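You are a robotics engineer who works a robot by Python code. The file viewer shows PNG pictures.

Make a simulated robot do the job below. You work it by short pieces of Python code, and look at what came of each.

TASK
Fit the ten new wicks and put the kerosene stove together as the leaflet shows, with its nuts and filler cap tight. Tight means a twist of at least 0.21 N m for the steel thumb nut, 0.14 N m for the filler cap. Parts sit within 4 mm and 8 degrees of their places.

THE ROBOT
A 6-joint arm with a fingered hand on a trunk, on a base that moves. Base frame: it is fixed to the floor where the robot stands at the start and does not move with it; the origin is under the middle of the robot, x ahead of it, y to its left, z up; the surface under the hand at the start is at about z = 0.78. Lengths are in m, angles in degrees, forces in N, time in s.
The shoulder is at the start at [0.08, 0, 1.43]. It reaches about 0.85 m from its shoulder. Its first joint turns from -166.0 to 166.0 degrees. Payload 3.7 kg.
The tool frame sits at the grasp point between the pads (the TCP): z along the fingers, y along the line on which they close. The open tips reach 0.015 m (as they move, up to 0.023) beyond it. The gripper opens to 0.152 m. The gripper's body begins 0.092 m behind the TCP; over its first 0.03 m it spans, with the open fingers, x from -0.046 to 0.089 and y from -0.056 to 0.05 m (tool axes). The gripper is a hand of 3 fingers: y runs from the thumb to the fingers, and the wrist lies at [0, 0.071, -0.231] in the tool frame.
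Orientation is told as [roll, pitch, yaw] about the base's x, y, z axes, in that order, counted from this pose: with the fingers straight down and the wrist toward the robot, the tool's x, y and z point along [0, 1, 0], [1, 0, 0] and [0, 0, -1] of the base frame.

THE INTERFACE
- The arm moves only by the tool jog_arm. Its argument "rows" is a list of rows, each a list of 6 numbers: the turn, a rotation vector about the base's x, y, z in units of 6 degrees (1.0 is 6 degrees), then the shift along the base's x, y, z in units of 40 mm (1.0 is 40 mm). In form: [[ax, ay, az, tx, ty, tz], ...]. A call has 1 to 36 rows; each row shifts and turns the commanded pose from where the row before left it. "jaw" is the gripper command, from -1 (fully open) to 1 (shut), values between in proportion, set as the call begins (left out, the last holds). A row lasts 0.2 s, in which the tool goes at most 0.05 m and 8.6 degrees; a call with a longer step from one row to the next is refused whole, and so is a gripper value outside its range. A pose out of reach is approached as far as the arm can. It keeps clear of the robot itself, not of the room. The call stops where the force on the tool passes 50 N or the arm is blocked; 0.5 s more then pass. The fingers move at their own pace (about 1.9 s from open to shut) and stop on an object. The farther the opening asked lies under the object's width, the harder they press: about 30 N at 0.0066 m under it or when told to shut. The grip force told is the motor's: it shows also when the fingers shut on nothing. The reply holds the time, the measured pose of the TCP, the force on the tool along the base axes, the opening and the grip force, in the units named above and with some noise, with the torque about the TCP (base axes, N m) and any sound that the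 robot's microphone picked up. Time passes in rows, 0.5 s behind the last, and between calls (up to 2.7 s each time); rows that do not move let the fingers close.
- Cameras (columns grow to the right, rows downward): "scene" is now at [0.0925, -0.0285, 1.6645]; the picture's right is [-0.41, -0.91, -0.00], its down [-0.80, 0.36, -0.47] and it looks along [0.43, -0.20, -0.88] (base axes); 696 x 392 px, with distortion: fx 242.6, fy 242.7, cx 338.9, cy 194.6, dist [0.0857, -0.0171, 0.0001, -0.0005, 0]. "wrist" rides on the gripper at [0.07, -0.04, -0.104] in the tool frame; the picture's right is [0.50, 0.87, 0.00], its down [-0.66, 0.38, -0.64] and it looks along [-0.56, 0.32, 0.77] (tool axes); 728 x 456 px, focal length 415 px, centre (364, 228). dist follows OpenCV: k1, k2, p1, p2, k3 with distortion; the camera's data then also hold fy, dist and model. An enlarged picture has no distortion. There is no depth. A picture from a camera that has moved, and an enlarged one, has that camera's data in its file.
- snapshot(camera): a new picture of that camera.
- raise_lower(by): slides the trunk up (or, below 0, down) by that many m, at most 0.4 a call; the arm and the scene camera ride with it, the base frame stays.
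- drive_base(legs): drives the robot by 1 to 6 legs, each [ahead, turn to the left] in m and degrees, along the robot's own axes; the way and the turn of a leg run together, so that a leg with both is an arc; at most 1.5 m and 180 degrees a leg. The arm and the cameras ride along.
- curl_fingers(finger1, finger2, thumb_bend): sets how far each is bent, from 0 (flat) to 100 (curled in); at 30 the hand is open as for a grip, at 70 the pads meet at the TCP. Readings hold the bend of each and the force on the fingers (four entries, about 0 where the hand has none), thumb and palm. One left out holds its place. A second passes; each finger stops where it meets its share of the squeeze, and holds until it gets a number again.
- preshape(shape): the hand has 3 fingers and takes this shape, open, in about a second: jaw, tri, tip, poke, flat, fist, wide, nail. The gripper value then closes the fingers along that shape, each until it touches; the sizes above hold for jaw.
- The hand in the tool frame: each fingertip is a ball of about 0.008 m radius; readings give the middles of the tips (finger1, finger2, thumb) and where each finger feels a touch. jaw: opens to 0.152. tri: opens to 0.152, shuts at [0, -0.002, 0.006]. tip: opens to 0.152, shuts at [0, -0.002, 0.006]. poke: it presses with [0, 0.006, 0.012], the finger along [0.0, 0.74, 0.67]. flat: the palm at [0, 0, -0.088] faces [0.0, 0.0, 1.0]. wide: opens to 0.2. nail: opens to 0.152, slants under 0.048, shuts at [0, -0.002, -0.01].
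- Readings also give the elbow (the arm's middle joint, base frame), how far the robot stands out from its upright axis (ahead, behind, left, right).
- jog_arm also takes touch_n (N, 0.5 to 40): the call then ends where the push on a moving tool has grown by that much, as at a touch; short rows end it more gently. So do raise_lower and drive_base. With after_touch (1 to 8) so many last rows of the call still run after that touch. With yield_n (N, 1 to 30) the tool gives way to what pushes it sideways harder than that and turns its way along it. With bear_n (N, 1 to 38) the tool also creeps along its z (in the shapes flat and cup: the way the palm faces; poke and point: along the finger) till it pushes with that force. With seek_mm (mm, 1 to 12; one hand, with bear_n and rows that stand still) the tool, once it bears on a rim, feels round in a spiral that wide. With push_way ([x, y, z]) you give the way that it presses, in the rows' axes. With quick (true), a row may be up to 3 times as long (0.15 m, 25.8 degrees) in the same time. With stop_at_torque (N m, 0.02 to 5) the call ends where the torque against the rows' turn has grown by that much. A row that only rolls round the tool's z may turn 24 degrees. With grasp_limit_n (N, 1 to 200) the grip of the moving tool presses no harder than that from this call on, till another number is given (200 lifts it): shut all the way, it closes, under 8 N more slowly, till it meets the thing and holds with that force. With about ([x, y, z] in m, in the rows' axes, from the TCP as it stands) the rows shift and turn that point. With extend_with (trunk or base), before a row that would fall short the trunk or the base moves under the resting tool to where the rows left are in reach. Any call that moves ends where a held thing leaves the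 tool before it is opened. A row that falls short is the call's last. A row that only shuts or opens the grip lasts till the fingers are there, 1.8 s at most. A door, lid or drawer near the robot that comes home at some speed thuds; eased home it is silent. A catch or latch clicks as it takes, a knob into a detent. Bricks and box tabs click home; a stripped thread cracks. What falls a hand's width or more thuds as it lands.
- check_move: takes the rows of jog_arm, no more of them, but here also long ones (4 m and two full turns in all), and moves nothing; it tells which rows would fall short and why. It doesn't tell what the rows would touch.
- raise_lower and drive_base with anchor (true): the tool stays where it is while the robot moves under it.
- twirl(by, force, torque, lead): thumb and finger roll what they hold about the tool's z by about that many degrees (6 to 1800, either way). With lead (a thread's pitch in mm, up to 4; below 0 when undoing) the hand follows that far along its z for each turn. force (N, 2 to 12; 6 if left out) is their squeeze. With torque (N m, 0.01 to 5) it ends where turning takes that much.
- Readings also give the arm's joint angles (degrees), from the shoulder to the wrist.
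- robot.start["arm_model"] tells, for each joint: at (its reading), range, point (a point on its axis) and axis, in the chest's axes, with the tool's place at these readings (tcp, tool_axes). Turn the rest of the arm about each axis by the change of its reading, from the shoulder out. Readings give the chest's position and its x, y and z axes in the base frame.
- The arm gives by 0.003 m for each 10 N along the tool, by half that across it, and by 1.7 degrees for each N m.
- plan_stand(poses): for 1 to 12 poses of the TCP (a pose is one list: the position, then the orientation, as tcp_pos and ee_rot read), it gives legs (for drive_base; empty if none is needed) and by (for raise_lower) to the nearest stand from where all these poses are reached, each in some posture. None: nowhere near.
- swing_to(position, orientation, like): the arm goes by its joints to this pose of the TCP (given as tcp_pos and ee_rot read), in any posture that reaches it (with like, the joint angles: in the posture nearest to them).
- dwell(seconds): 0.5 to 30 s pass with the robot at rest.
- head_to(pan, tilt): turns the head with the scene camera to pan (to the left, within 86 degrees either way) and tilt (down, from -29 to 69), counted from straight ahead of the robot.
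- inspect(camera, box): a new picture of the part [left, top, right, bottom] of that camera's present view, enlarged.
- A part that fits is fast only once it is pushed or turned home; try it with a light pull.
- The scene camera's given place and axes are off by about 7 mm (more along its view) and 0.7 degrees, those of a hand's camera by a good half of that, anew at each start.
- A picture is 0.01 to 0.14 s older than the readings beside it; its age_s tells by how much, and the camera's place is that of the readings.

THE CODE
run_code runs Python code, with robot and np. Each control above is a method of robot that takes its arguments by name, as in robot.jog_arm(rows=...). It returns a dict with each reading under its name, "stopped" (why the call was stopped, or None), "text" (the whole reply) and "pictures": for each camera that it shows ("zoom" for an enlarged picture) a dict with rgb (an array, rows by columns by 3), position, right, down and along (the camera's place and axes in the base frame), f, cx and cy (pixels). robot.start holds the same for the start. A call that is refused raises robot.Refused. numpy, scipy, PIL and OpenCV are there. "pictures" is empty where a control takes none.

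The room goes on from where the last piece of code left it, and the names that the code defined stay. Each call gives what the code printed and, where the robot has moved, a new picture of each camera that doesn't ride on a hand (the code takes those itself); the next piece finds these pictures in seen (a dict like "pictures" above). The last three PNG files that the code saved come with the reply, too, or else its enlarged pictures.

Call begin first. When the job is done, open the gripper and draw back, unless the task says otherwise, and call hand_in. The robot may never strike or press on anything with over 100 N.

Request:
begin()

```text
The code runs in /workdir/runs/start0.
time: 0.0
tcp_pos: [0.4861, -0.3521, 1.0784]
ee_rot: [0.1, 0.0, 0.0]
contact_force: [0.2, 1.1, -0.2]
torque: [-0.04, -0.01, -0.02]
gripper_width: 0.1519
grasp_force: 0.1
shape: jaw
bend: [30.0, 30.0, 30.0]
finger forces: [0.0, 0.0, 0.1, 0.0, 0.0, 0.0]
fingertips: [[0.0732, 0.0414, 0.0058], [-0.0732, 0.0424, 0.0067], [-0.0002, -0.084, 0.0057]]
joint angles: [36.4, 77.5, 0.0, 2.3, -24.3, -111.9, -39.0]
elbow: [0.3544, -0.2032, 1.3903]
trunk travel left (down, up): [-0.791, 0.049]
robot x, y, heading: [0.0011, -0.0016, -0.1]
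stands out: [0.619, 0.268, 0.304, 0.437]
chest position: [-0.0001, 0.0003, 1.4303]
chest axes: [[1.0, 0.0, 0.0], [0.0, 1.0, 0.0001], [0.0, -0.0001, 1.0]]
head pan, tilt: [-24.4, 61.7]
at 0 s; pictures: scene
```

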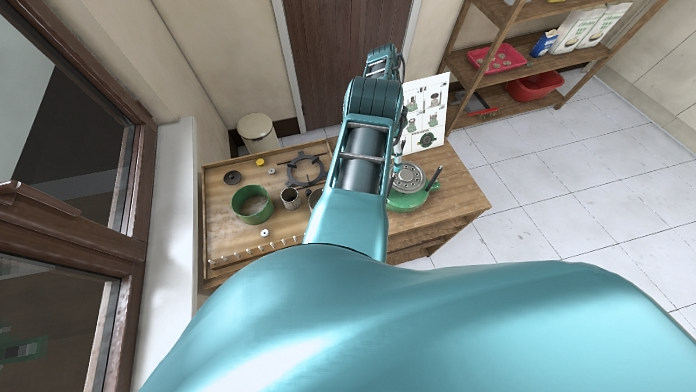

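```python
from PIL import Image
import json
print(robot.start.keys())
print(robot.start['arm_model'])
def save(p,name,scale=1):
    im=Image.fromarray(p['rgb'])
    if scale!=1: im=im.resize((int(im.width*scale),int(im.height*scale)),Image.LANCZOS)
    im.save(name)
r=robot.inspect(camera='scene',box=[380,60,480,160]); save(r['pictures']['zoom'],'a.png'); print(r['text'])
r=robot.inspect(camera='scene',box=[190,130,350,290]); save(r['pictures']['zoom'],'b.png')
r=robot.snapshot(camera='wrist'); save(r['pictures']['wrist'],'c.png'); print({k:v for k,v in r['pictures']['wrist'].items() if k!='rgb'})
```

```text
dict_keys(['stopped', 'text', 'time', 'tcp_pos', 'ee_rot', 'contact_force', 'torque', 'gripper_width', 'grasp_force', 'shape', 'bend', 'finger forces', 'fingertips', 'joint angles', 'elbow', 'trunk travel left (down, up)', 'robot x, y, heading', 'stands out', 'chest position', 'chest axes', 'head pan, tilt', 'pictures', 'arm_model'])
{'at': [36.41, 77.45, 0.0, 2.29, -24.28, -111.88, -39.0], 'range': [[-164.0, 164.0], [-66.0, 124.0], [0.0, 0.0], [2.0, 147.0], [-164.0, 164.0], [-115.0, 55.0], [-172.0, 172.0]], 'point': [[0.0799, 0.0002, 0.0983], [0.0799, 0.0002, 0.0001], [0.1604, -0.0591, -0.0222], [0.3542, -0.2021, -0.0398], [0.4155, -0.2473, -0.0892], [0.5564, -0.3513, -0.1209], [0.5114, -0.3513, -0.1745]], 'axis': [[0.0, -0.0001, -1.0], [-0.5936, -0.8048, 0.0001], [0.0, 0.0, 0.0], [-0.5936, -0.8048, 0.0001], [0.7919, -0.5841, -0.178], [-0.4822, -0.777, 0.4046], [-0.6428, 0.0, -0.766]], 'slides': [False, False, False, False, False, False, False], 'tcp': [0.4857, -0.3513, -0.3515], 'tool_axes': [[0.0001, 1.0, -0.0001], [1.0, -0.0001, 0.0], [0.0, -0.0001, -1.0]]}
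3.99 times; it has an f, cx and cy of its own
{'position': array([ 0.447 , -0.2814,  1.1812]), 'right': array([ 0.8662,  0.4997, -0.0016]), 'down': array([ 0.3834, -0.6625,  0.6434]), 'along': array([ 0.3205, -0.5579, -0.7655]), 'f': 415.3, 'cx': 364.0, 'cy': 228.0, 'age_s': 0.1}
at 0 s; pictures: a.png, b.png, c.png
```

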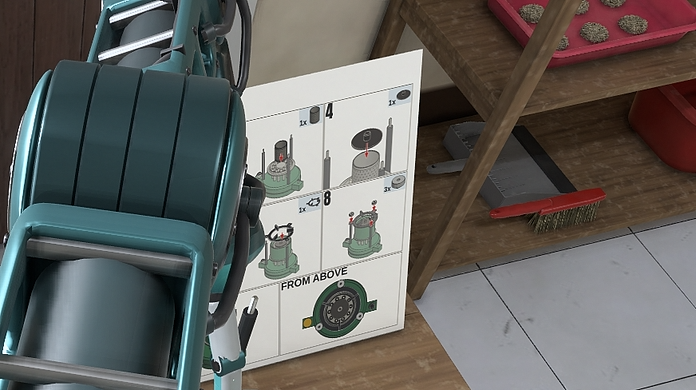

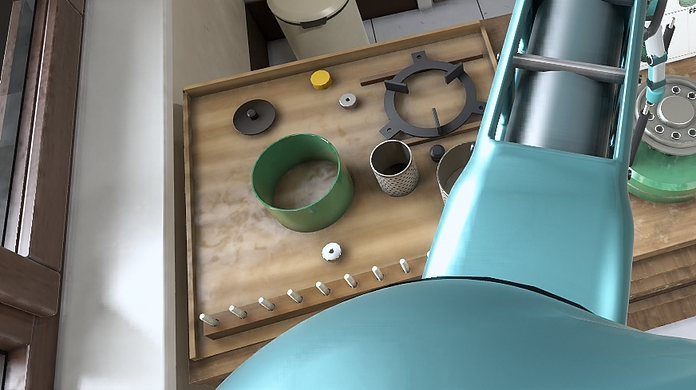

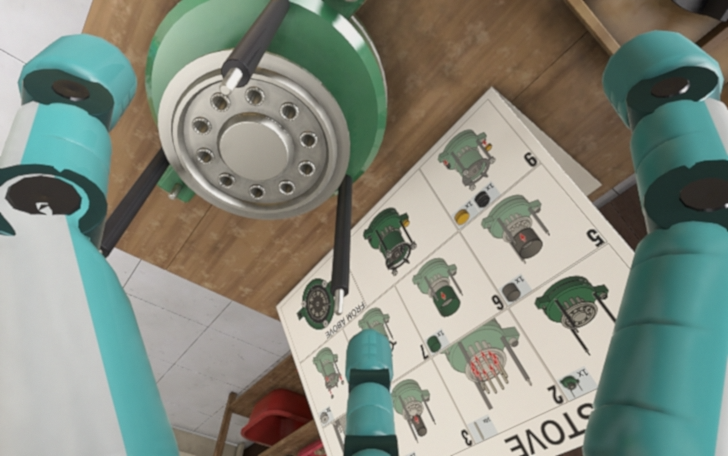

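```python
def zoom(cam,box,name,rot=0):
    r=robot.inspect(camera=cam,box=box); p=r['pictures']['zoom']
    im=Image.fromarray(p['rgb'])
    if rot: im=im.rotate(rot,expand=True,resample=Image.BICUBIC)
    im.save(name); return p
p=zoom('wrist',[400,90,640,290],'a.png',180); print(p['rgb'].shape)
zoom('wrist',[420,256,660,456],'b.png',180)
zoom('wrist',[270,200,510,456],'c.png',180)
```

```text
(456, 728, 3)
at 0 s; pictures: a.png, b.png, c.png
```

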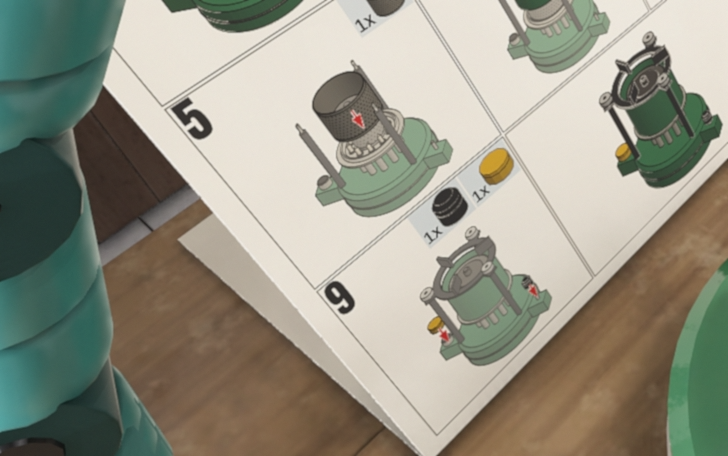

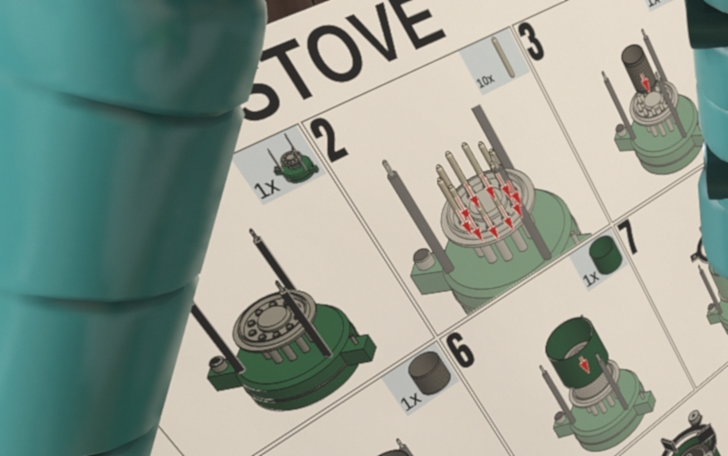

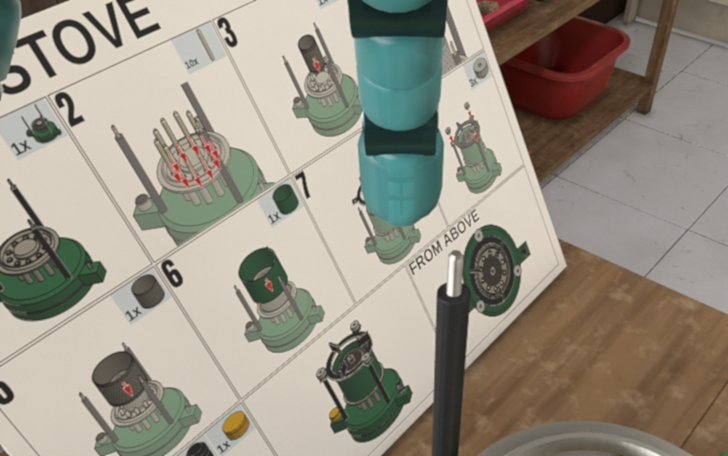

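```python
import cv2
from scipy.spatial.transform import Rotation as Rot
np.set_printoptions(precision=4,suppress=True,linewidth=160)
R0=np.array([[0,1,0],[1,0,0],[0,0,-1.]]).T
def R_of(e): return Rot.from_euler('xyz',e,degrees=True).as_matrix()@R0
def e_of(R): return Rot.from_matrix(R@R0.T).as_euler('xyz',degrees=True)
def ray(p,u,v):
    if p.get('dist') is not None:
        K=np.array([[p['f'],0,p['cx']],[0,p.get('fy',p['f']),p['cy']],[0,0,1]])
        x,y=cv2.undistortPoints(np.array([[[u,v]]],float),K,np.array(p['dist'],float))[0,0]
    else: x,y=(u-p['cx'])/p['f'],(v-p['cy'])/p['f']
    d=np.array(p['right'])*x+np.array(p['down'])*y+np.array(p['along'])
    return np.array(p['position']),d/np.linalg.norm(d)
def onz(p,u,v,z):
    o,d=ray(p,u,v); return o+d*(z-o[2])/d[2]
def proj(p,X):
    X=np.atleast_2d(X)-np.array(p['position'])
    c=np.stack([X@p['right'],X@p['down'],X@p['along']],1)
    if p.get('dist') is not None:
        K=np.array([[p['f'],0,p['cx']],[0,p.get('fy',p['f']),p['cy']],[0,0,1]])
        return cv2.projectPoints(c,np.zeros(3),np.zeros(3),K,np.array(p['dist'],float))[0][:,0]
    return np.stack([p['cx']+p['f']*c[:,0]/c[:,2],p['cy']+p['f']*c[:,1]/c[:,2]],1)
def tri(obs):
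    A=np.zeros((3,3));b=np.zeros(3)
    for p,u,v in obs:
        o,d=ray(p,u,v);M=np.eye(3)-np.outer(d,d);A+=M;b+=M@o
    X=np.linalg.solve(A,b)
    return X,[np.round(proj(p,X)[0]-[u,v],1) for p,u,v in obs]
S0=robot.start['pictures']['scene']
print({k:v for k,v in S0.items() if k!='rgb'})
for n,(u,v) in dict(trayFL=(203,166),trayNL=(205,281),trayFR=(328,139),tabNR=(492,206),tabFR=(447,143),green=(256,210),wick1=(212,266),stove=(405,195),yellow=(260,162),disc=(232,178),leafL=(400,158),leafR=(444,145)).items():
    print(n,onz(S0,u,v,0.78))
am=robot.start['arm_model']
def fk(q,chest=None):
    T=np.eye(4)
    for i in range(7):
        a=np.array(am['axis'][i]); 
        if np.linalg.norm(a)<0.5: continue
        a=a/np.linalg.norm(a);pt=np.array(am['point'][i])
        Ri=Rot.from_rotvec(a*np.radians(q[i]-am['at'][i])).as_matrix()
        Ti=np.eye(4);Ti[:3,:3]=Ri;Ti[:3,3]=pt-Ri@pt
        T=T@Ti
    return T[:3,:3]@np.array(am['tcp'])+T[:3,3], T[:3,:3]@np.array(am['tool_axes']).T
print(fk(am['at']))
```

```text
{'position': array([ 0.0925, -0.0285,  1.6645]), 'right': array([-0.413 , -0.9107, -0.0001]), 'down': array([-0.8021,  0.3638, -0.4735]), 'along': array([ 0.4313, -0.1955, -0.8808]), 'f': 242.6, 'cx': 338.9, 'cy': 194.6, 'fy': 242.7, 'dist': array([ 0.0857, -0.0171,  0.0001, -0.0005,  0.    ]), 'model': 'radial', 'age_s': 0.084}
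trayFL [0.8943 0.2498 0.78  ]
trayNL [0.4106 0.3244 0.78  ]
trayFR [ 0.8166 -0.3006  0.78  ]
tabNR [ 0.2311 -0.7512  0.78  ]
tabFR [ 0.5653 -0.7862  0.78  ]
green [0.5982 0.103  0.78  ]
wick1 [0.451  0.2952 0.78  ]
stove [ 0.4117 -0.4716  0.78  ]
yellow [0.818  0.0247 0.78  ]
disc [0.7847 0.1536 0.78  ]
leafL [ 0.5819 -0.5503  0.78  ]
leafR [ 0.5614 -0.7673  0.78  ]
(array([ 0.4857, -0.3513, -0.3515]), array([[ 0.0001,  1.    ,  0.    ],
       [ 1.    , -0.0001, -0.0001],
       [-0.0001,  0.    , -1.    ]]))
at 0 s; pictures: none, as the robot has not moved
```

```python
from scipy.optimize import least_squares
IDX=[0,1,3,4,5,6]
RNG=np.array(am['range'])[IDX]
AX=[np.array(am['axis'][i])/np.linalg.norm(am['axis'][i]) for i in IDX]
PT=[np.array(am['point'][i]) for i in IDX]
AT=np.array(am['at'])[IDX]
TCP0=np.array(am['tcp']);TA0=np.array(am['tool_axes']).T
def rodr(a,t):
    K=np.array([[0,-a[2],a[1]],[a[2],0,-a[0]],[-a[1],a[0],0]]);return np.eye(3)+np.sin(t)*K+(1-np.cos(t))*K@K
def fk6(q,full=False):
    R=np.eye(3);t=np.zeros(3);ax=[];pts=[]
    for i in range(6):
        ax.append(R@AX[i]);pts.append(R@PT[i]+t)
        Ri=rodr(AX[i],np.radians(q[i]-AT[i]));t=t+R@(PT[i]-Ri@PT[i]);R=R@Ri
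    if full: return R@TCP0+t,R@TA0,ax,pts
    return R@TCP0+t,R@TA0
def ik1(p,R,q0):
    q=np.array(q0,float)
    for it in range(60):
        pp,RR,ax,pts=fk6(q,True)
        e=np.r_[p-pp,0.3*Rot.from_matrix(R@RR.T).as_rotvec()]
        if np.linalg.norm(e)<2e-4: return q
        J=np.array([np.r_[np.cross(a,pp-x),0.3*a] for a,x in zip(ax,pts)]).T
        dq=np.degrees(J.T@np.linalg.solve(J@J.T+1e-4*np.eye(6),e))
        m=np.abs(dq).max()
        if m>25:dq*=25/m
        q=np.clip(q+dq,RNG[:,0],RNG[:,1])
    return None
def ikall(p,e,chest=(0,0,1.43),head=0,n=14):
    Rb=Rot.from_euler('z',head,degrees=True).as_matrix()
    pl=Rb.T@(np.array(p)-np.array(chest));R=Rb.T@(R_of(e) if np.ndim(e)==1 else e)
    rs=np.random.RandomState(0);out=[]
    a=-np.degrees(np.arctan2(pl[1],pl[0]-0.08))
    for k in range(n):
        q0=[a,rs.uniform(20,100),rs.uniform(20,110),rs.uniform(-150,150),rs.uniform(-100,40),rs.uniform(-150,150)]
        q=ik1(pl,R,q0)
        if q is not None and not any(np.abs(q-o).max()<2 for o in out): out.append(q)
    return out
for yaw in range(-180,180,45):
    print(yaw,[np.round(q).astype(int).tolist() for q in ikall([0.41,-0.47,0.92],[0,0,yaw])],'|',[np.round(q).astype(int).tolist() for q in ikall([0.43,0.1,0.85],[0,0,yaw])])
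```

```text
-180 [[61, 53, 23, 40, -60, 103]] | [[-20, 0, 96, -15, -58, -157]]
-135 [] | [[-9, 1, 95, 25, -64, 140]]
-90 [] | [[-5, 9, 85, 40, -90, 96]]
-45 [] | [[-7, 19, 71, 33, -113, 59]]
0 [] | []
45 [] | []
90 [[50, 43, 42, -29, -56, -130]] | [[-26, 16, 75, -37, -107, -70]]
135 [[56, 39, 50, 9, -50, 165]] | [[-27, 6, 88, -38, -82, -107]]
at 0 s; pictures: none, as the robot has not moved
```

```python
LAST={'r':robot.start}
def brief(r,extra=()):
    LAST['r']=r
    s=f"t={r['time']} pos={np.array(r['tcp_pos'])} rot={r['ee_rot']} F={r['contact_force']} T={r['torque']} w={r['gripper_width']} g={r['grasp_force']} q={r['joint angles']} stop={r['stopped']}"
    for k in extra: s+=f" {k}={r.get(k)}"
    print(s); return r
def cur():
    r=LAST['r']; return np.array(r['tcp_pos']),R_of(r['ee_rot'])
def mkrows(dp,rv,step=0.03,ang=6,nmin=1):
    n=int(max(nmin,np.ceil(np.linalg.norm(dp)/step-1e-9),np.ceil(np.degrees(np.linalg.norm(rv))/ang-1e-9)))
    return [list(np.degrees(rv)/n/6)+list(np.array(dp)/n/0.04) for _ in range(n)]
def rows_to(p=None,e=None,step=0.03,ang=6):
    p0,Rc=cur()
    dp=np.zeros(3) if p is None else np.array(p)-p0
    rv=np.zeros(3) if e is None else Rot.from_matrix((R_of(e) if np.ndim(e)==1 else e)@Rc.T).as_rotvec()
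    return mkrows(dp,rv,step,ang)
def jog(rows,quiet=False,**kw):
    rows=[[float(x) for x in r] for r in rows]
    for i in range(0,len(rows),36):
        r=robot.jog_arm(rows=rows[i:i+36],**kw); LAST['r']=r
        if r['stopped']: break
    if not quiet or r['stopped']: brief(r)
    return r
def goto(p=None,e=None,step=0.03,ang=6,**kw): return jog(rows_to(p,e,step,ang),**kw)
def chk(p=None,e=None):
    rows=[[float(x) for x in r] for r in rows_to(p,e)]
    r=robot.check_move(rows=rows[:36]); print(r['text']); return r
chk([0.35,-0.35,1.16],[0,0,60])
print(ikall([0.35,-0.35,1.16],[0,0,60]),ikall([0.15,-0.5,1.16],[0,0,60]))
```

```text
would fall short: row 1, 2, 3, 4, 5, 6, 7, 8, 9, 10, 11 (row 1: joint 3 at its end (1 is at the shoulder); short by 0.014 m and 5.0 degrees; no clear posture reaches the last pose from here; it does with the tool turned by [-13.0, 8.0, 0.0] degrees about the base axes; with extend_with the robot looks for a place from which the rows are in reach)
fingertips at the last pose, as now bent (base frame): [[0.307, -0.276, 1.154], [0.434, -0.349, 1.154], [0.307, -0.422, 1.154]]
[] [array([  76.4867,   43.6929,   97.8237,  -27.7441, -108.0373, -153.2194])]
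at 0 s; pictures: scene
```

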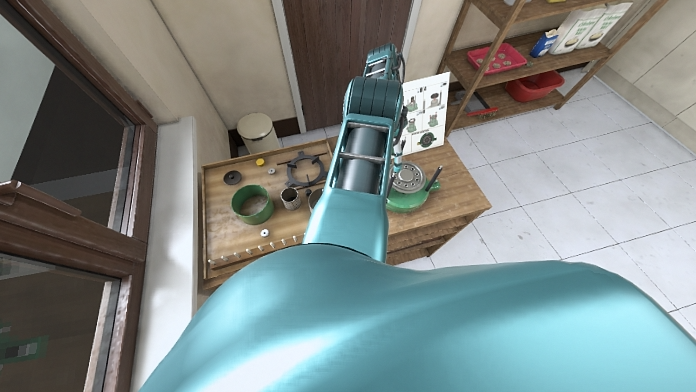

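```python
def q7(q): return [float(x) for x in [q[0],q[1],0,q[2],q[3],q[4],q[5]]]
def q6(r=None): return np.array((r or LAST['r'])['joint angles'])[IDX]
brief(robot.raise_lower(by=0.04))
sol=ikall([0.1,-0.5,1.15],[0,0,60],chest=(0,0,1.47));print(sol)
for s in np.linspace(0,1,6):
    p,R=fk6(q6()*(1-s)+sol[0]*s);print(p+[0,0,1.47],e_of(R))
```

```text
t=1.1 pos=[ 0.4855 -0.3521  1.1177] rot=[0.1, 0.0, 0.0] F=[-1.0, 0.3, 0.6] T=[-0.01, -0.02, 0.0] w=0.1519 g=0.1 q=[36.5, 77.0, 0.0, 2.8, -24.3, -111.9, -39.0] stop=None
[array([  82.7946,   37.0637,   98.3324,  -23.307 , -100.7183, -154.398 ])]
[ 0.485  -0.352   1.1161] [-0.0475 -0.0211 -0.1003]
[ 0.4623 -0.4148  1.1109] [  3.8893 -10.0739  10.1885]
[ 0.4058 -0.4675  1.1148] [  2.0916 -16.359   22.9631]
[ 0.3206 -0.5023  1.1226] [ -2.112  -16.3489  37.0771]
[ 0.2152 -0.5142  1.1334] [ -3.9103 -10.0522  49.8021]
[ 0.1  -0.5   1.15] [-0.     -0.     59.9999]
at 1 s; pictures: scene
```

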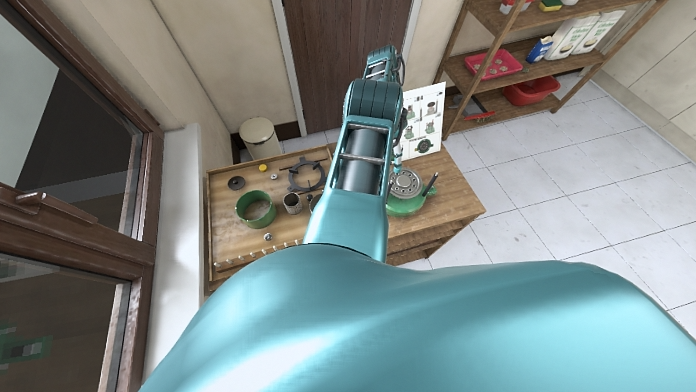

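```python
brief(robot.swing_to(position=[0.1,-0.5,1.15],orientation=[0,0,60],like=q7(sol[0])))
brief(robot.head_to(pan=-20,tilt=50))
S1=robot.snapshot(camera='scene')['pictures']['scene'];save(S1,'a.png',2)
```

```text
t=4.5 pos=[ 0.1001 -0.5004  1.1506] rot=[0.2, 0.0, 59.7] F=[0.9, -0.2, -0.9] T=[0.0, -0.05, -0.04] w=0.1519 g=0.0 q=[82.7, 37.1, 0.0, 98.3, -23.6, -100.9, -154.3] stop=None
t=5.6 pos=[ 0.1005 -0.5006  1.1507] rot=[0.2, 0.0, 59.7] F=[-0.1, -0.1, -0.6] T=[0.02, -0.01, 0.02] w=0.1519 g=0.1 q=[82.7, 37.2, 0.0, 98.2, -23.6, -100.9, -154.2] stop=None
at 6 s; pictures: scene, a.png
```

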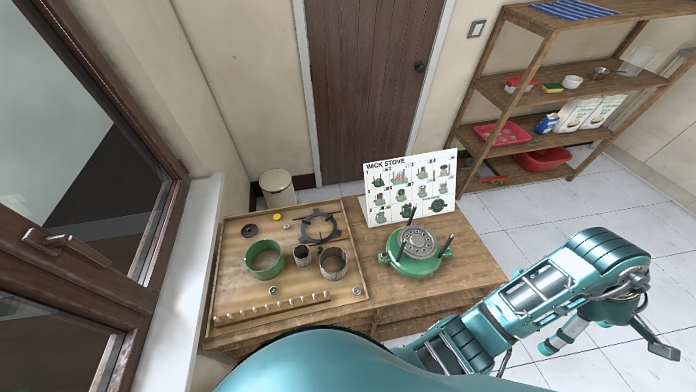

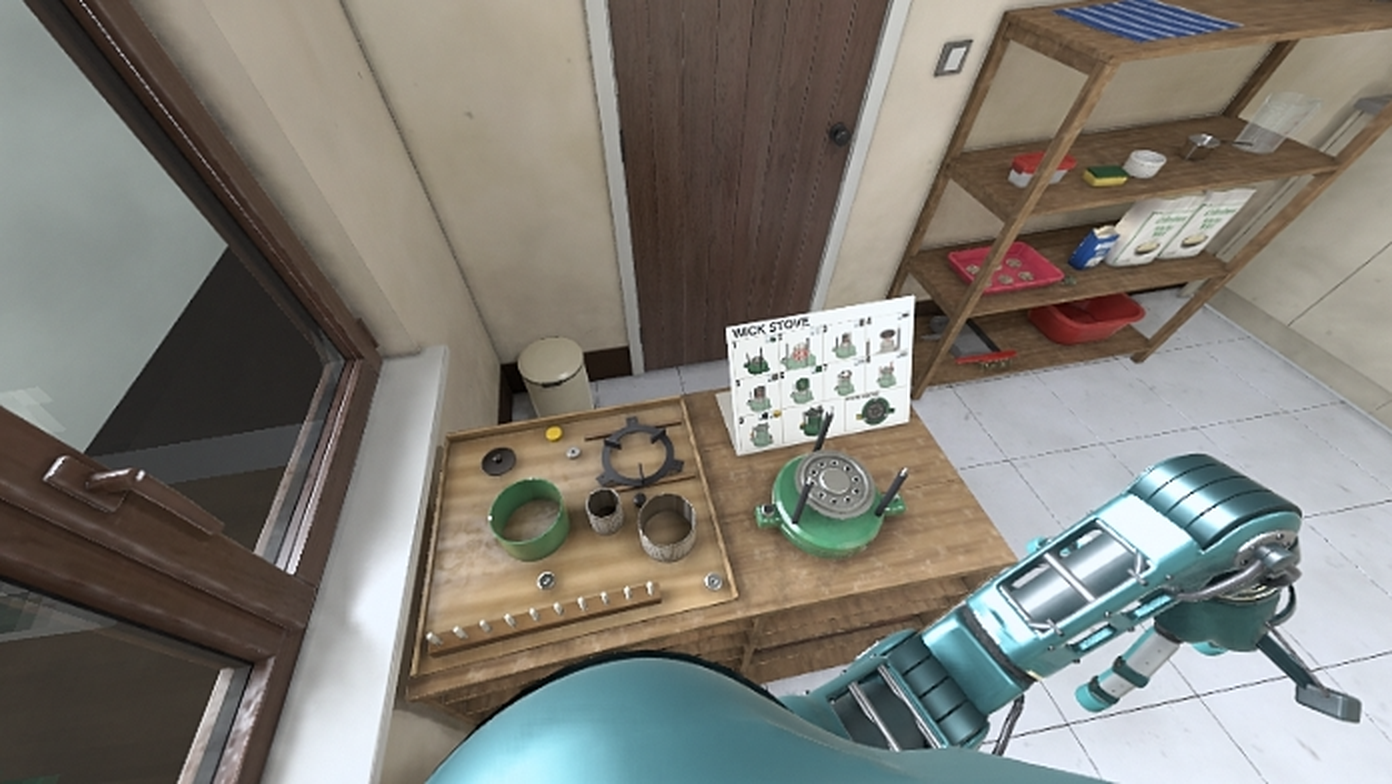

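```python
Z1=zoom('scene',[350,145,470,232],'a.png')
Z2=zoom('scene',[360,198,470,285],'b.png')
Z3=zoom('scene',[200,192,380,335],'c.png')
```

```text
at 6 s; pictures: a.png, b.png, c.png
```

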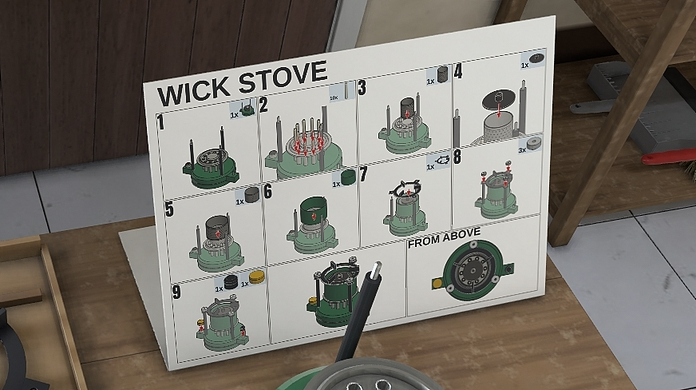

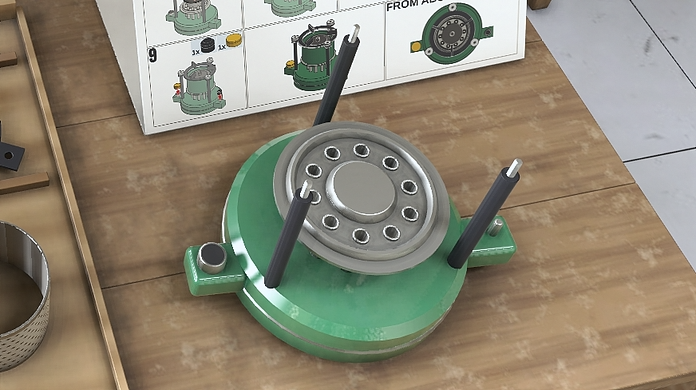

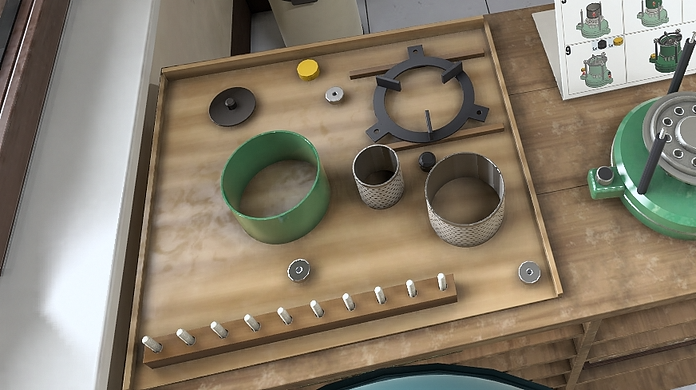

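```python
print(LAST['r']['text'])
for n,(u,v,z) in dict(disc=(232,107,.79),yellow=(308,68,.80),nutA=(334,94,.8),nutB=(299,269,.8),nutC=(529,271,.8),ring=(424,100,.8),green=(270,174,.87),inner=(376,165,.87),outer=(465,188,.87),knob=(427,160,.8),w1=(146,340,.85),w10=(441,276,.85),trayNR=(560,295,.8),trayFR=(485,16,.8),trayFL=(163,70,.8)).items():
    print(n,onz(Z3,u,v,z))
for n,(u,v,z) in dict(plate=(362,190,.89),neck=(211,255,.83),spindle=(497,222,.83),p1=(306,185,.99),p2=(517,162,.99),p3=(356,30,.99),p1b=(272,283,.85),p2b=(457,263,.85),leafL=(146,133,.78),leafR=(524,57,.78)).items():
    print(n,onz(Z2,u,v,z))
for n,(u,v) in dict(NL=(204,350),NR=(508,281),FR=(456,203)).items(): print(n,onz(S1,u,v,.78))
```

```text
time: 5.6
tcp_pos: [0.1005, -0.5006, 1.1507]
ee_rot: [0.2, 0.0, 59.7]
contact_force: [-0.1, -0.1, -0.6]
torque: [0.02, -0.01, 0.02]
gripper_width: 0.1519
grasp_force: 0.1
shape: jaw
bend: [30.0, 30.0, 30.0]
finger forces: [0.0, 0.1, 0.0, 0.0, 0.0, 0.0]
fingertips: [[0.0732, 0.0414, 0.0058], [-0.0732, 0.0424, 0.0067], [-0.0002, -0.084, 0.0057]]
joint angles: [82.7, 37.2, 0.0, 98.2, -23.6, -100.9, -154.2]
elbow: [0.1082, -0.2298, 1.2207]
trunk travel left (down, up): [-0.831, 0.009]
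robot x, y, heading: [0.0011, -0.0016, -0.1]
stands out: [0.268, 0.268, 0.304, 0.586]
chest position: [-0.0002, -0.0007, 1.4693]
chest axes: [[1.0, 0.0, 0.0001], [0.0, 1.0, 0.0002], [-0.0001, -0.0002, 1.0]]
head pan, tilt: [-20.1, 50.0]
disc [0.78   0.1456 0.79  ]
yellow [0.8059 0.0172 0.8   ]
nutA [ 0.7415 -0.0122  0.8   ]
nutB [0.4857 0.0905 0.8   ]
nutC [ 0.3778 -0.1969  0.8   ]
ring [ 0.6814 -0.1438  0.8   ]
green [0.597  0.0952 0.87  ]
inner [ 0.5606 -0.0429  0.87  ]
outer [ 0.4872 -0.1461  0.87  ]
knob [ 0.5799 -0.1174  0.8   ]
w1 [0.4446 0.2694 0.85  ]
w10 [ 0.3953 -0.0817  0.85  ]
trayNR [ 0.3355 -0.223   0.8   ]
trayFR [ 0.8094 -0.2945  0.8   ]
trayFL [0.8836 0.2413 0.8   ]
plate [ 0.4435 -0.4704  0.89  ]
neck [ 0.4575 -0.3438  0.83  ]
spindle [ 0.3984 -0.5984  0.83  ]
p1 [ 0.4211 -0.3799  0.99  ]
p2 [ 0.3833 -0.541   0.99  ]
p3 [ 0.5359 -0.4935  0.99  ]
p1b [ 0.4091 -0.3733  0.85  ]
p2b [ 0.3711 -0.53    0.85  ]
leafL [ 0.6184 -0.3604  0.78  ]
leafR [ 0.5671 -0.7749  0.78  ]
NL [0.3882 0.3263 0.78  ]
NR [ 0.2295 -0.7517  0.78  ]
FR [ 0.6035 -0.8115  0.78  ]
at 6 s; pictures: none, as the robot has not moved
```

```python
Z=[[0]*6]
brief(robot.head_to(pan=-70,tilt=50))
r=brief(robot.preshape(shape='tip'),['fingertips','bend'])
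def W(name=None,scale=1):
    p=robot.snapshot(camera='wrist')['pictures']['wrist']
    if name: save(p,name,scale)
    return p
for j in [0,0.5,0.7,0.8,0.9,1.0]:
    r=jog(Z*3,jaw=j,quiet=True);print(j,r['gripper_width'],r['fingertips'],r['bend'],r['grasp_force'])
    if j==0.8: Wt=W('a.png')
r=brief(robot.preshape(shape='nail'),['fingertips','bend'])
for j in [0,0.3,0.5,0.7,0.8,0.9,1.0]:
    r=jog(Z*3,jaw=j,quiet=True);print(j,r['gripper_width'],r['fingertips'],r['bend'],r['grasp_force'])
    if j==0.8: Wn=W('b.png')
```

```text
t=7.2 pos=[ 0.1006 -0.5006  1.1506] rot=[0.2, 0.0, 59.7] F=[1.4, -0.8, 0.7] T=[0.01, 0.01, 0.02] w=0.1519 g=0.0 q=[82.7, 37.2, 0.0, 98.2, -23.6, -100.9, -154.2] stop=None
t=8.1 pos=[ 0.1005 -0.5005  1.1506] rot=[0.2, 0.0, 59.7] F=[-0.2, 0.5, 0.0] T=[-0.01, 0.01, -0.02] w=0.1519 g=0.0 q=[82.7, 37.2, 0.0, 98.2, -23.6, -100.9, -154.2] stop=None fingertips=[[0.0732, 0.0414, 0.0058], [-0.0732, 0.0424, 0.0067], [-0.0002, -0.084, 0.0057]] bend=[30.0, 30.0, 30.0]
0 0.0753 [[0.0392, 0.0233, 0.0061], [-0.0403, 0.0229, 0.0061], [0.0008, -0.0465, 0.0063]] [51.0, 50.0, 50.0] 0.2
0.5 0.0367 [[0.0228, 0.0127, 0.0063], [-0.0227, 0.0122, 0.0056], [-0.0005, -0.0275, 0.006]] [60.0, 60.0, 60.0] 0.1
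0.7 0.0235 [[0.0171, 0.01, 0.0061], [-0.0157, 0.0096, 0.0063], [0.0002, -0.0193, 0.0064]] [64.0, 65.0, 63.0] 0.1
0.8 0.0146 [[0.0135, 0.0077, 0.0061], [-0.0141, 0.0088, 0.0065], [0.0005, -0.0149, 0.0064]] [66.0, 66.0, 66.0] 0.1
0.9 0.008 [[0.0106, 0.0067, 0.0053], [-0.0103, 0.0068, 0.0068], [0.0004, -0.012, 0.0059]] [68.0, 68.0, 68.0] 0.1
1.0 0.0 [[0.0059, 0.0031, 0.006], [-0.0055, 0.0027, 0.0068], [-0.0006, -0.006, 0.0058]] [71.0, 71.0, 70.0] 30.4
t=18.6 pos=[ 0.1005 -0.5006  1.1506] rot=[0.2, 0.0, 59.7] F=[0.4, 0.5, -0.2] T=[0.05, -0.01, -0.01] w=0.1421 g=0.2 q=[82.7, 37.2, 0.0, 98.2, -23.6, -100.9, -154.3] stop=None fingertips=[[0.0684, 0.0403, 0.0077], [-0.0648, 0.0382, 0.01], [-0.0001, -0.0778, 0.0094]] bend=[32.0, 34.0, 33.0]
0 0.0758 [[0.0398, 0.023, 0.0061], [-0.0401, 0.023, 0.0058], [0.0006, -0.048, 0.0066]] [50.0, 50.0, 50.0] 0.1
0.3 0.0524 [[0.0297, 0.0168, -0.006], [-0.0303, 0.0164, -0.0064], [-0.0002, -0.0353, -0.0063]] [60.0, 59.0, 46.0] 0.0
0.5 0.0376 [[0.023, 0.0128, -0.0096], [-0.023, 0.0135, -0.0095], [-0.0002, -0.0268, -0.0097]] [66.0, 66.0, 51.0] 0.0
0.7 0.0225 [[0.0168, 0.0102, -0.0103], [-0.0175, 0.0101, -0.0101], [-0.0001, -0.0202, -0.0096]] [70.0, 70.0, 56.0] 0.0
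0.8 0.0124 [[0.0083, 0.006, -0.0133], [-0.0093, 0.0044, -0.0129], [0.0003, -0.0123, -0.0119]] [75.0, 75.0, 94.0] 0.0
0.9 0.007 [[0.0098, 0.0054, -0.0104], [-0.0098, 0.0059, -0.0099], [-0.0001, -0.0116, -0.0099]] [73.0, 73.0, 60.0] 0.1
1.0 0.0 [[0.0057, 0.0028, -0.0108], [-0.006, 0.0028, -0.012], [0.0, -0.0056, -0.0107]] [76.0, 76.0, 91.0] 29.7
at 29 s; pictures: scene, a.png, b.png
```

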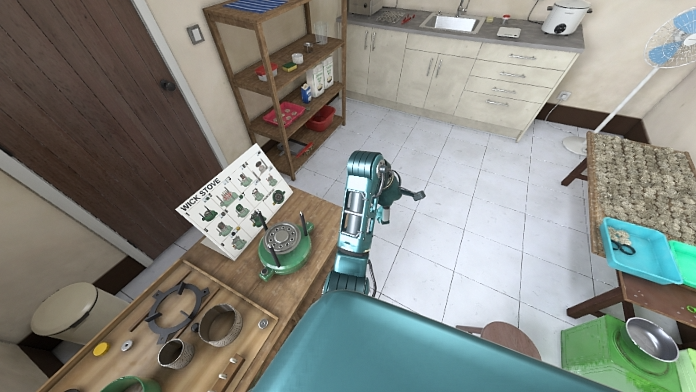

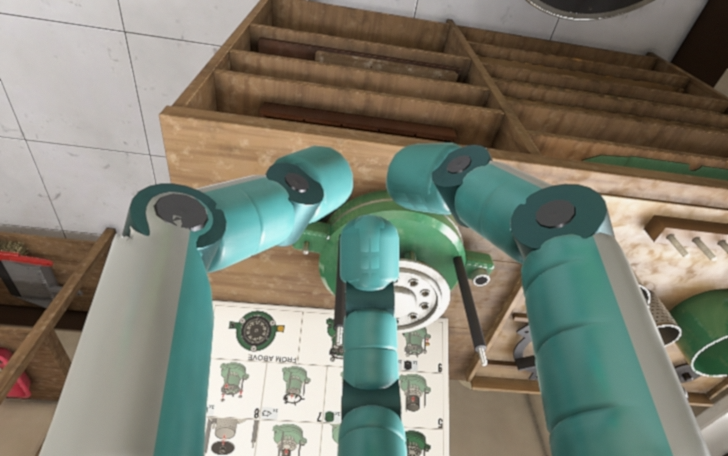

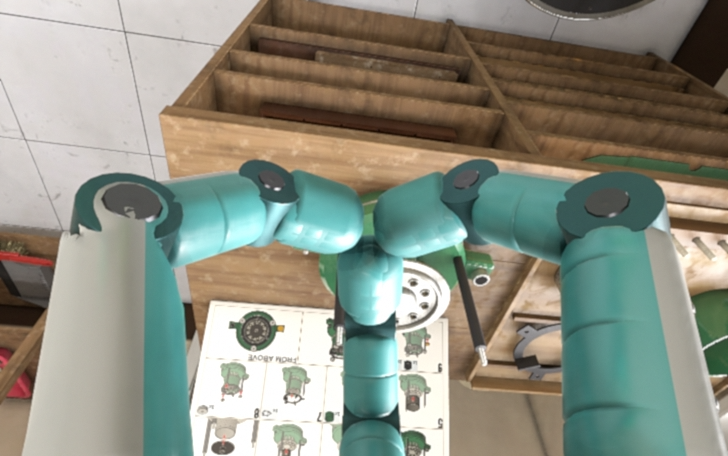

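```python
brief(robot.preshape(shape='wide'),['fingertips'])
brief(robot.head_to(pan=-25,tilt=50))
print(ikall([0.40,-0.53,1.12],[0,-15,55],chest=(0,0,1.47)))
chk([0.40,-0.53,1.12],[0,-15,55])
```

```text
t=29.9 pos=[ 0.1005 -0.5005  1.1506] rot=[0.2, -0.1, 59.7] F=[-0.2, 0.9, -0.2] T=[0.02, -0.01, 0.0] w=0.1904 g=0.0 q=[82.7, 37.2, 0.0, 98.2, -23.6, -100.9, -154.3] stop=None fingertips=[[0.0895, 0.0518, -0.0046], [-0.0898, 0.0519, -0.0055], [-0.0001, -0.104, -0.0081]]
t=31.5 pos=[ 0.1005 -0.5006  1.1506] rot=[0.2, -0.1, 59.7] F=[1.0, -0.8, -0.1] T=[0.01, 0.0, 0.02] w=0.1984 g=0.1 q=[82.7, 37.2, 0.0, 98.2, -23.6, -100.9, -154.2] stop=None
[]
would fall short: row 11 (row 11: the arm is stretched; short by 0.022 m and 1.0 degrees; no clear posture reaches the last pose from here; it does with the base 0.2 m ahead and 0.0 to the left; it does with the tool turned by [-17.0, -24.0, -8.0] degrees about the base axes; with extend_with the robot looks for a place from which the rows are in reach)
fingertips at the last pose, as now bent (base frame): [[0.351, -0.434, 1.142], [0.504, -0.542, 1.141], [0.338, -0.618, 1.102]]
at 32 s; pictures: scene
```

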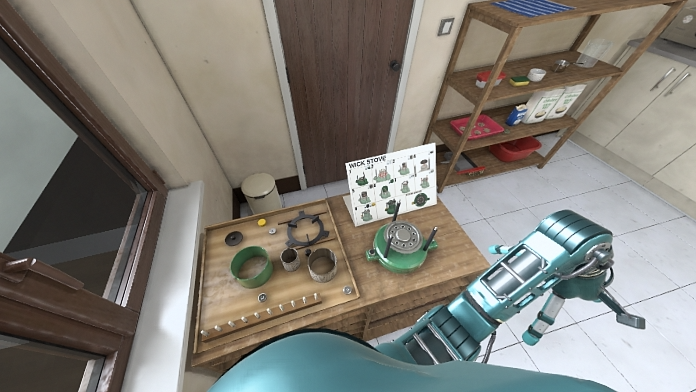

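```python
print(ikall([0.40,-0.53,1.09],[0,-30,60],chest=(0,0,1.47)))
r=chk([0.40,-0.53,1.09],[0,-30,60])
```

```text
[]
would fall short: row 9, 10, 11 (row 9: the arm is stretched; short by 0.013 m and 1.0 degrees; no clear posture reaches the last pose from here; it does with the tool turned by [-28.0, -5.0, -11.0] degrees about the base axes; with extend_with the robot looks for a place from which the rows are in reach)
fingertips at the last pose, as now bent (base frame): [[0.339, -0.445, 1.124], [0.501, -0.539, 1.124], [0.35, -0.616, 1.045]]
at 32 s; pictures: scene
```

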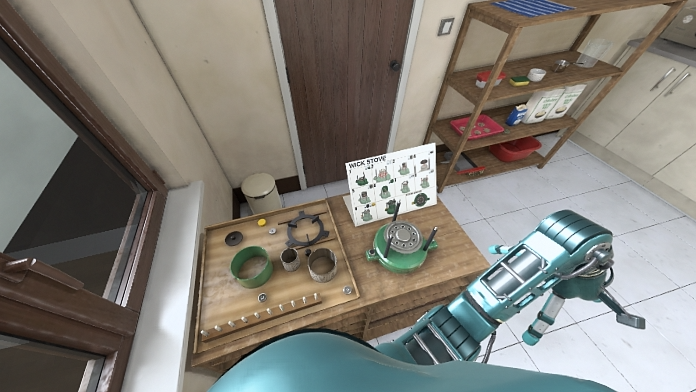

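```python
def ori(yaw,tilt=0,az=0):
    a=np.radians(az);ax=np.array([np.sin(a),-np.cos(a),0])
    return Rot.from_rotvec(ax*np.radians(tilt)).as_matrix()@R_of([0,0,yaw])
print(ori(60,25,-20)[:,2])
def ok(p,e):
    rows=[[float(x) for x in r] for r in rows_to(p,e)]
    t=robot.check_move(rows=rows[:36])['text']
    good='would fall short' not in t
    if not good: print(t)
    return good
P,E=[0.43,-0.53,1.08],ori(60,22,-20)
print(ikall(P,E,chest=(0,0,1.47)))
if ok(P,E):
    goto(P,E); L1=W('a.png')
```

```text
[ 0.3971 -0.1445 -0.9063]
[array([  55.3503,   46.6143,   59.1387,  -25.4009,  -73.0016, -107.1839])]
t=34.5 pos=[ 0.4296 -0.5295  1.0796] rot=[-21.8, -3.4, 60.9] F=[0.1, -0.4, -1.0] T=[0.01, 0.03, -0.04] w=0.1984 g=0.1 q=[55.1, 46.3, 0.0, 59.8, -25.7, -73.0, -107.2] stop=None
at 35 s; pictures: scene, a.png
```

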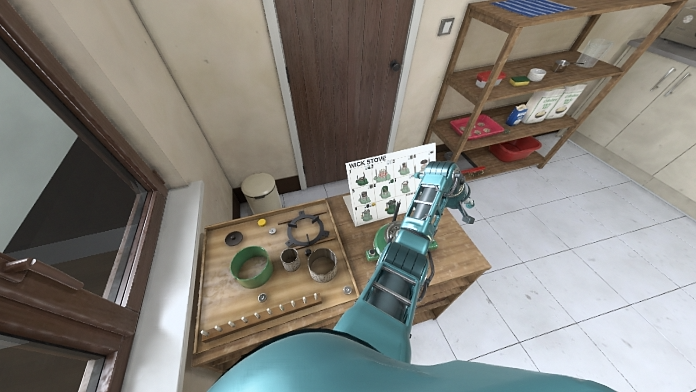

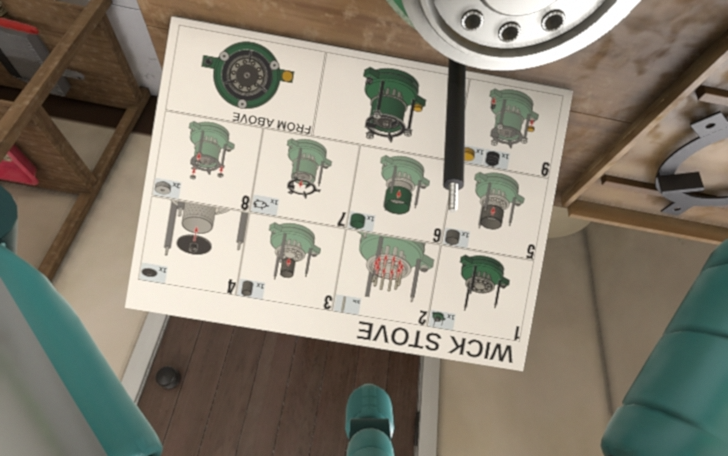

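```python
def zooms(cam,boxes,name,rot=0,cols=2):
    ims=[];ps=[]
    for b in boxes:
        p=robot.inspect(camera=cam,box=[int(x) for x in b])['pictures']['zoom'];ps.append(p)
        im=Image.fromarray(p['rgb'])
        if rot: im=im.rotate(rot)
        ims.append(im)
    w,h=ims[0].size;rows=(len(ims)+cols-1)//cols
    M=Image.new('RGB',(w*min(cols,len(ims)),h*rows))
    for i,im in enumerate(ims): M.paste(im,((i%cols)*w,(i//cols)*h))
    M.save(name);return ps
zooms('wrist',[[330,220,450,325],[230,210,350,310],[135,190,250,295],[430,160,550,255]],'a.png',180)
zooms('wrist',[[345,140,460,240],[245,125,360,220],[145,110,265,210],[455,75,570,175]],'b.png',180)
zooms('wrist',[[335,55,455,150],[190,30,310,120]],'c.png',180)
```

```text
at 35 s; pictures: a.png, b.png, c.png
```

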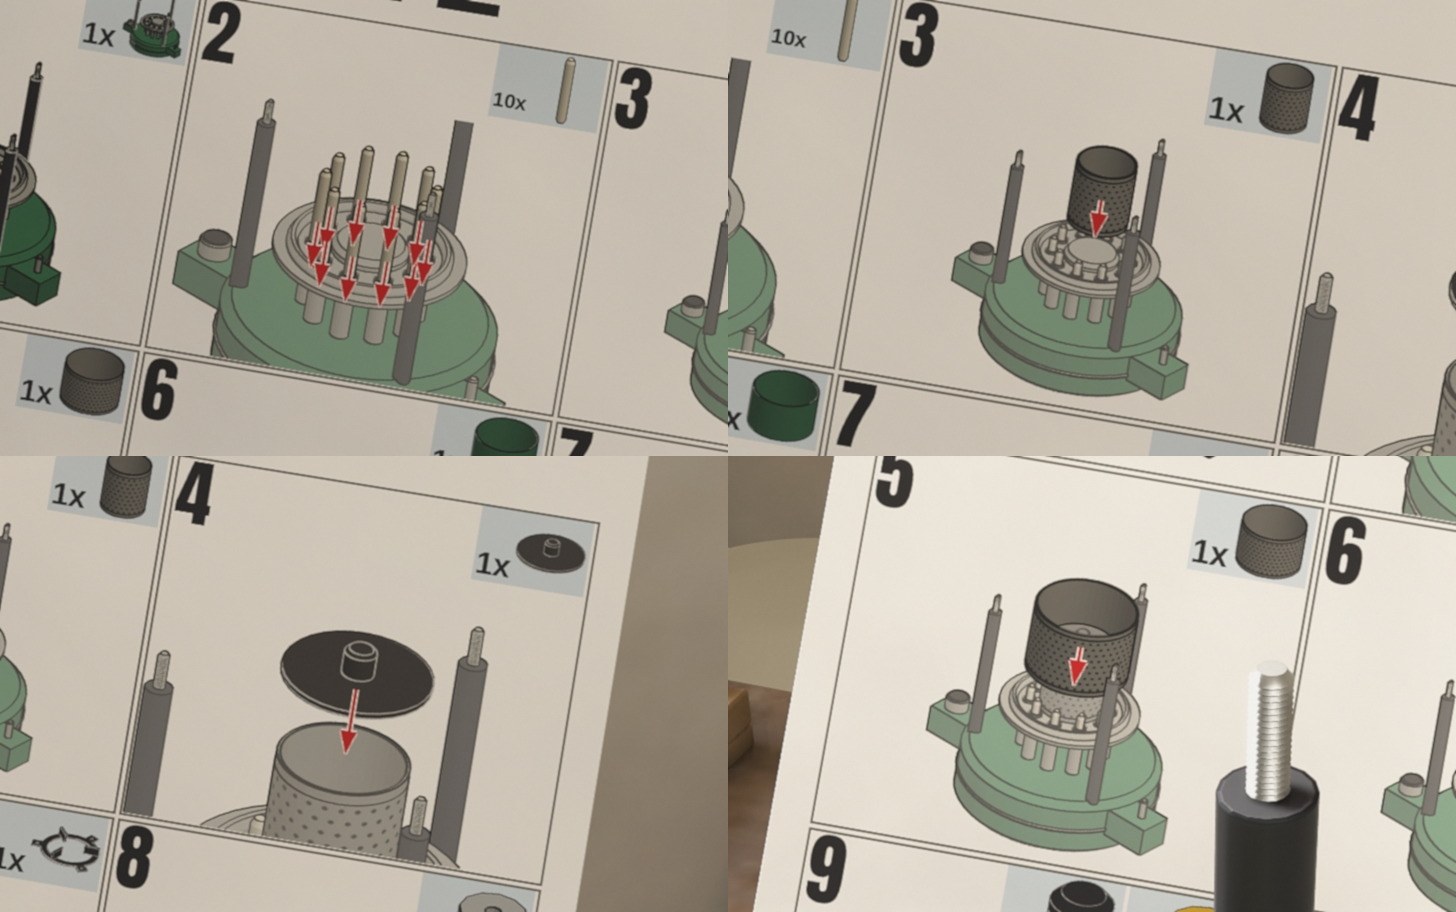

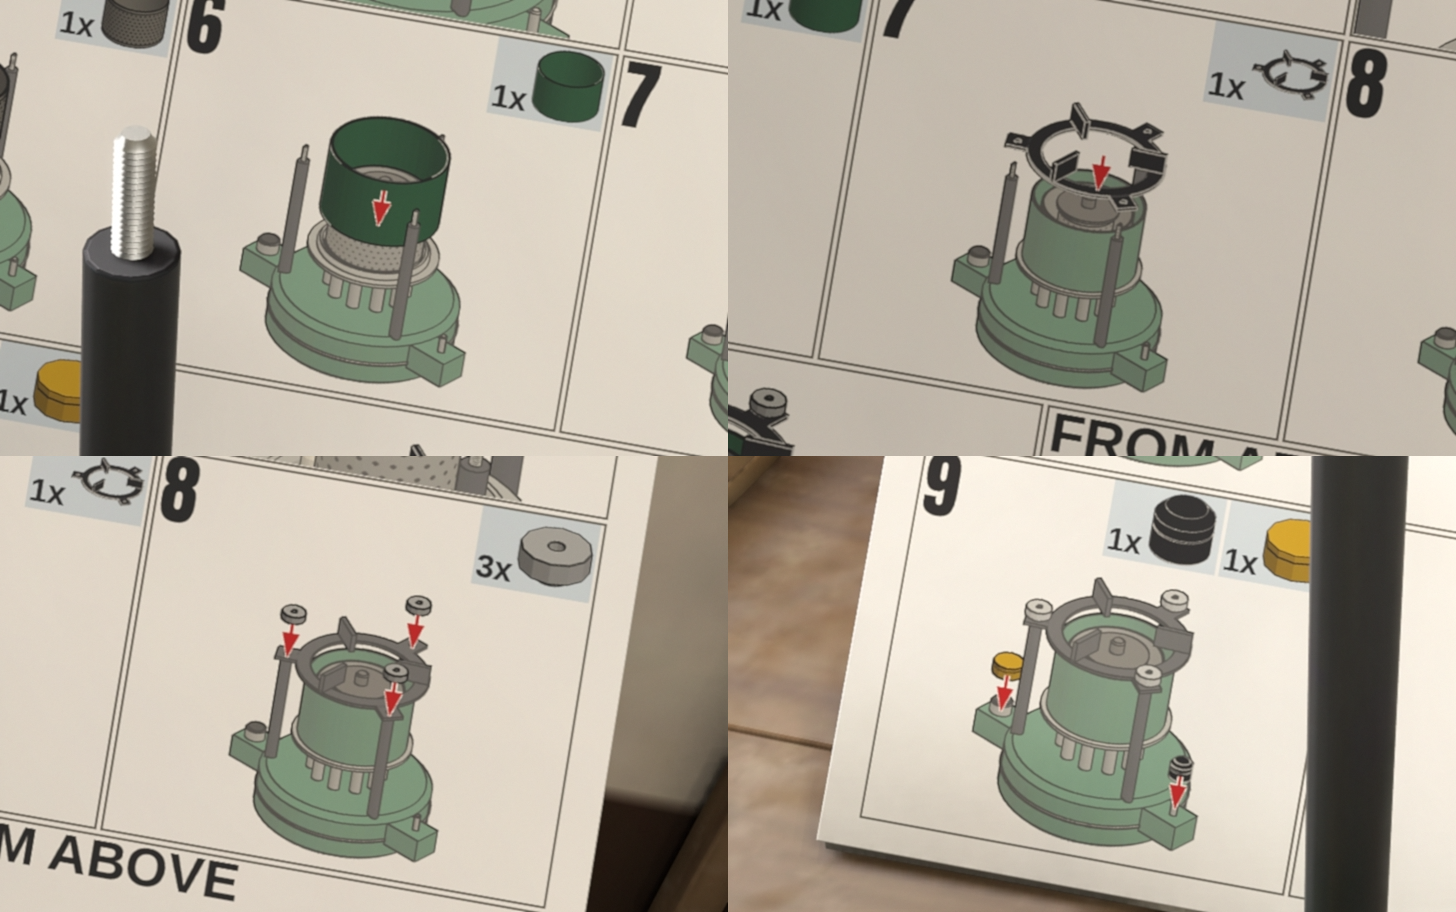

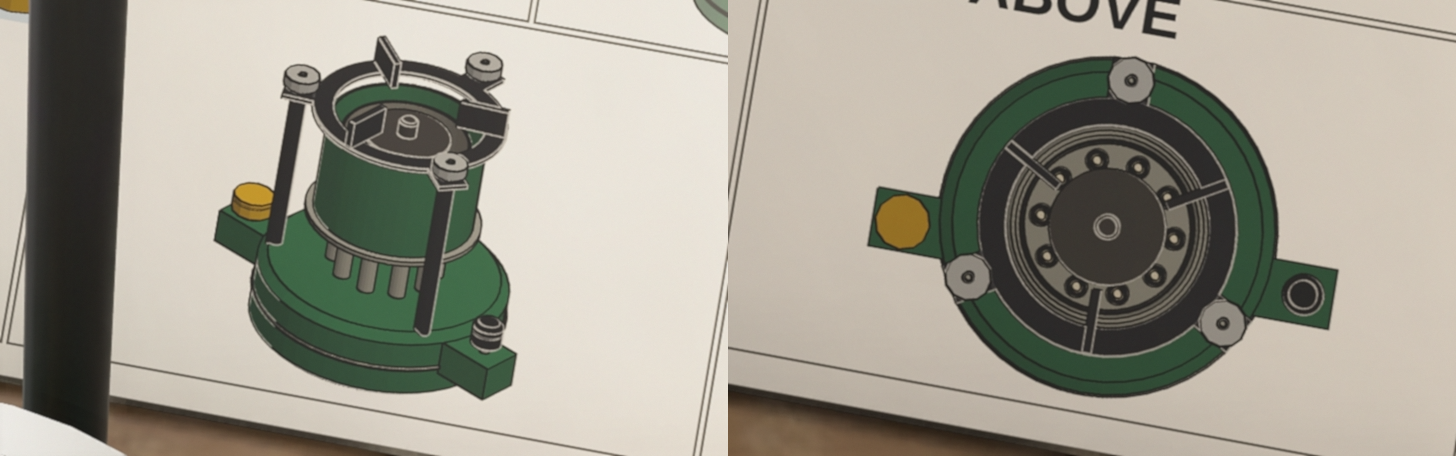

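```python
W0={'position': np.array([ 0.447 , -0.2814,  1.1812]), 'right': np.array([ 0.8662,  0.4997, -0.0016]), 'down': np.array([ 0.3834, -0.6625,  0.6434]), 'along': np.array([ 0.3205, -0.5579, -0.7655]), 'f': 415.3, 'cx': 364.0, 'cy': 228.0}
print(tri([(W0,339,311),(L1,454,207),(Z2,356,30)]))
print(tri([(W0,229,88),(Z2,306,185)]))
def camtool(p,r):
    R=R_of(r['ee_rot']);C=np.array([p['right'],p['down'],p['along']]).T
    return R.T@(p['position']-np.array(r['tcp_pos'])),R.T@C
r=robot.snapshot(camera='wrist');print(r.keys());print(camtool(r['pictures']['wrist'],LAST['r']))
print(robot.plan_stand(poses=[[0.806,0.017,0.80,0,0,170]])['text'])
print(robot.plan_stand(poses=[[0.78,0.146,0.80,0,0,170]])['text'])
```

```text
(array([ 0.5374, -0.485 ,  1.0019]), [array([-9.3, -2.6]), array([-0.6, -2.7]), array([-6.4, -7.3])])
(array([ 0.4279, -0.387 ,  0.9738]), [array([-0.4,  1.1]), array([-0.7,  0.4])])
dict_keys(['stopped', 'text', 'taken', 'pictures'])
(array([ 0.0694, -0.0383, -0.1023]), array([[ 0.4993, -0.6634, -0.5573],
       [ 0.8664,  0.3824,  0.3211],
       [ 0.0001, -0.6432,  0.7656]]))
legs: None
by: None
legs: [[0.0, 45.0], [0.1061, 0.0], [0.0, -45.0]]
by: -0.4
at 35 s; pictures: scene
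```

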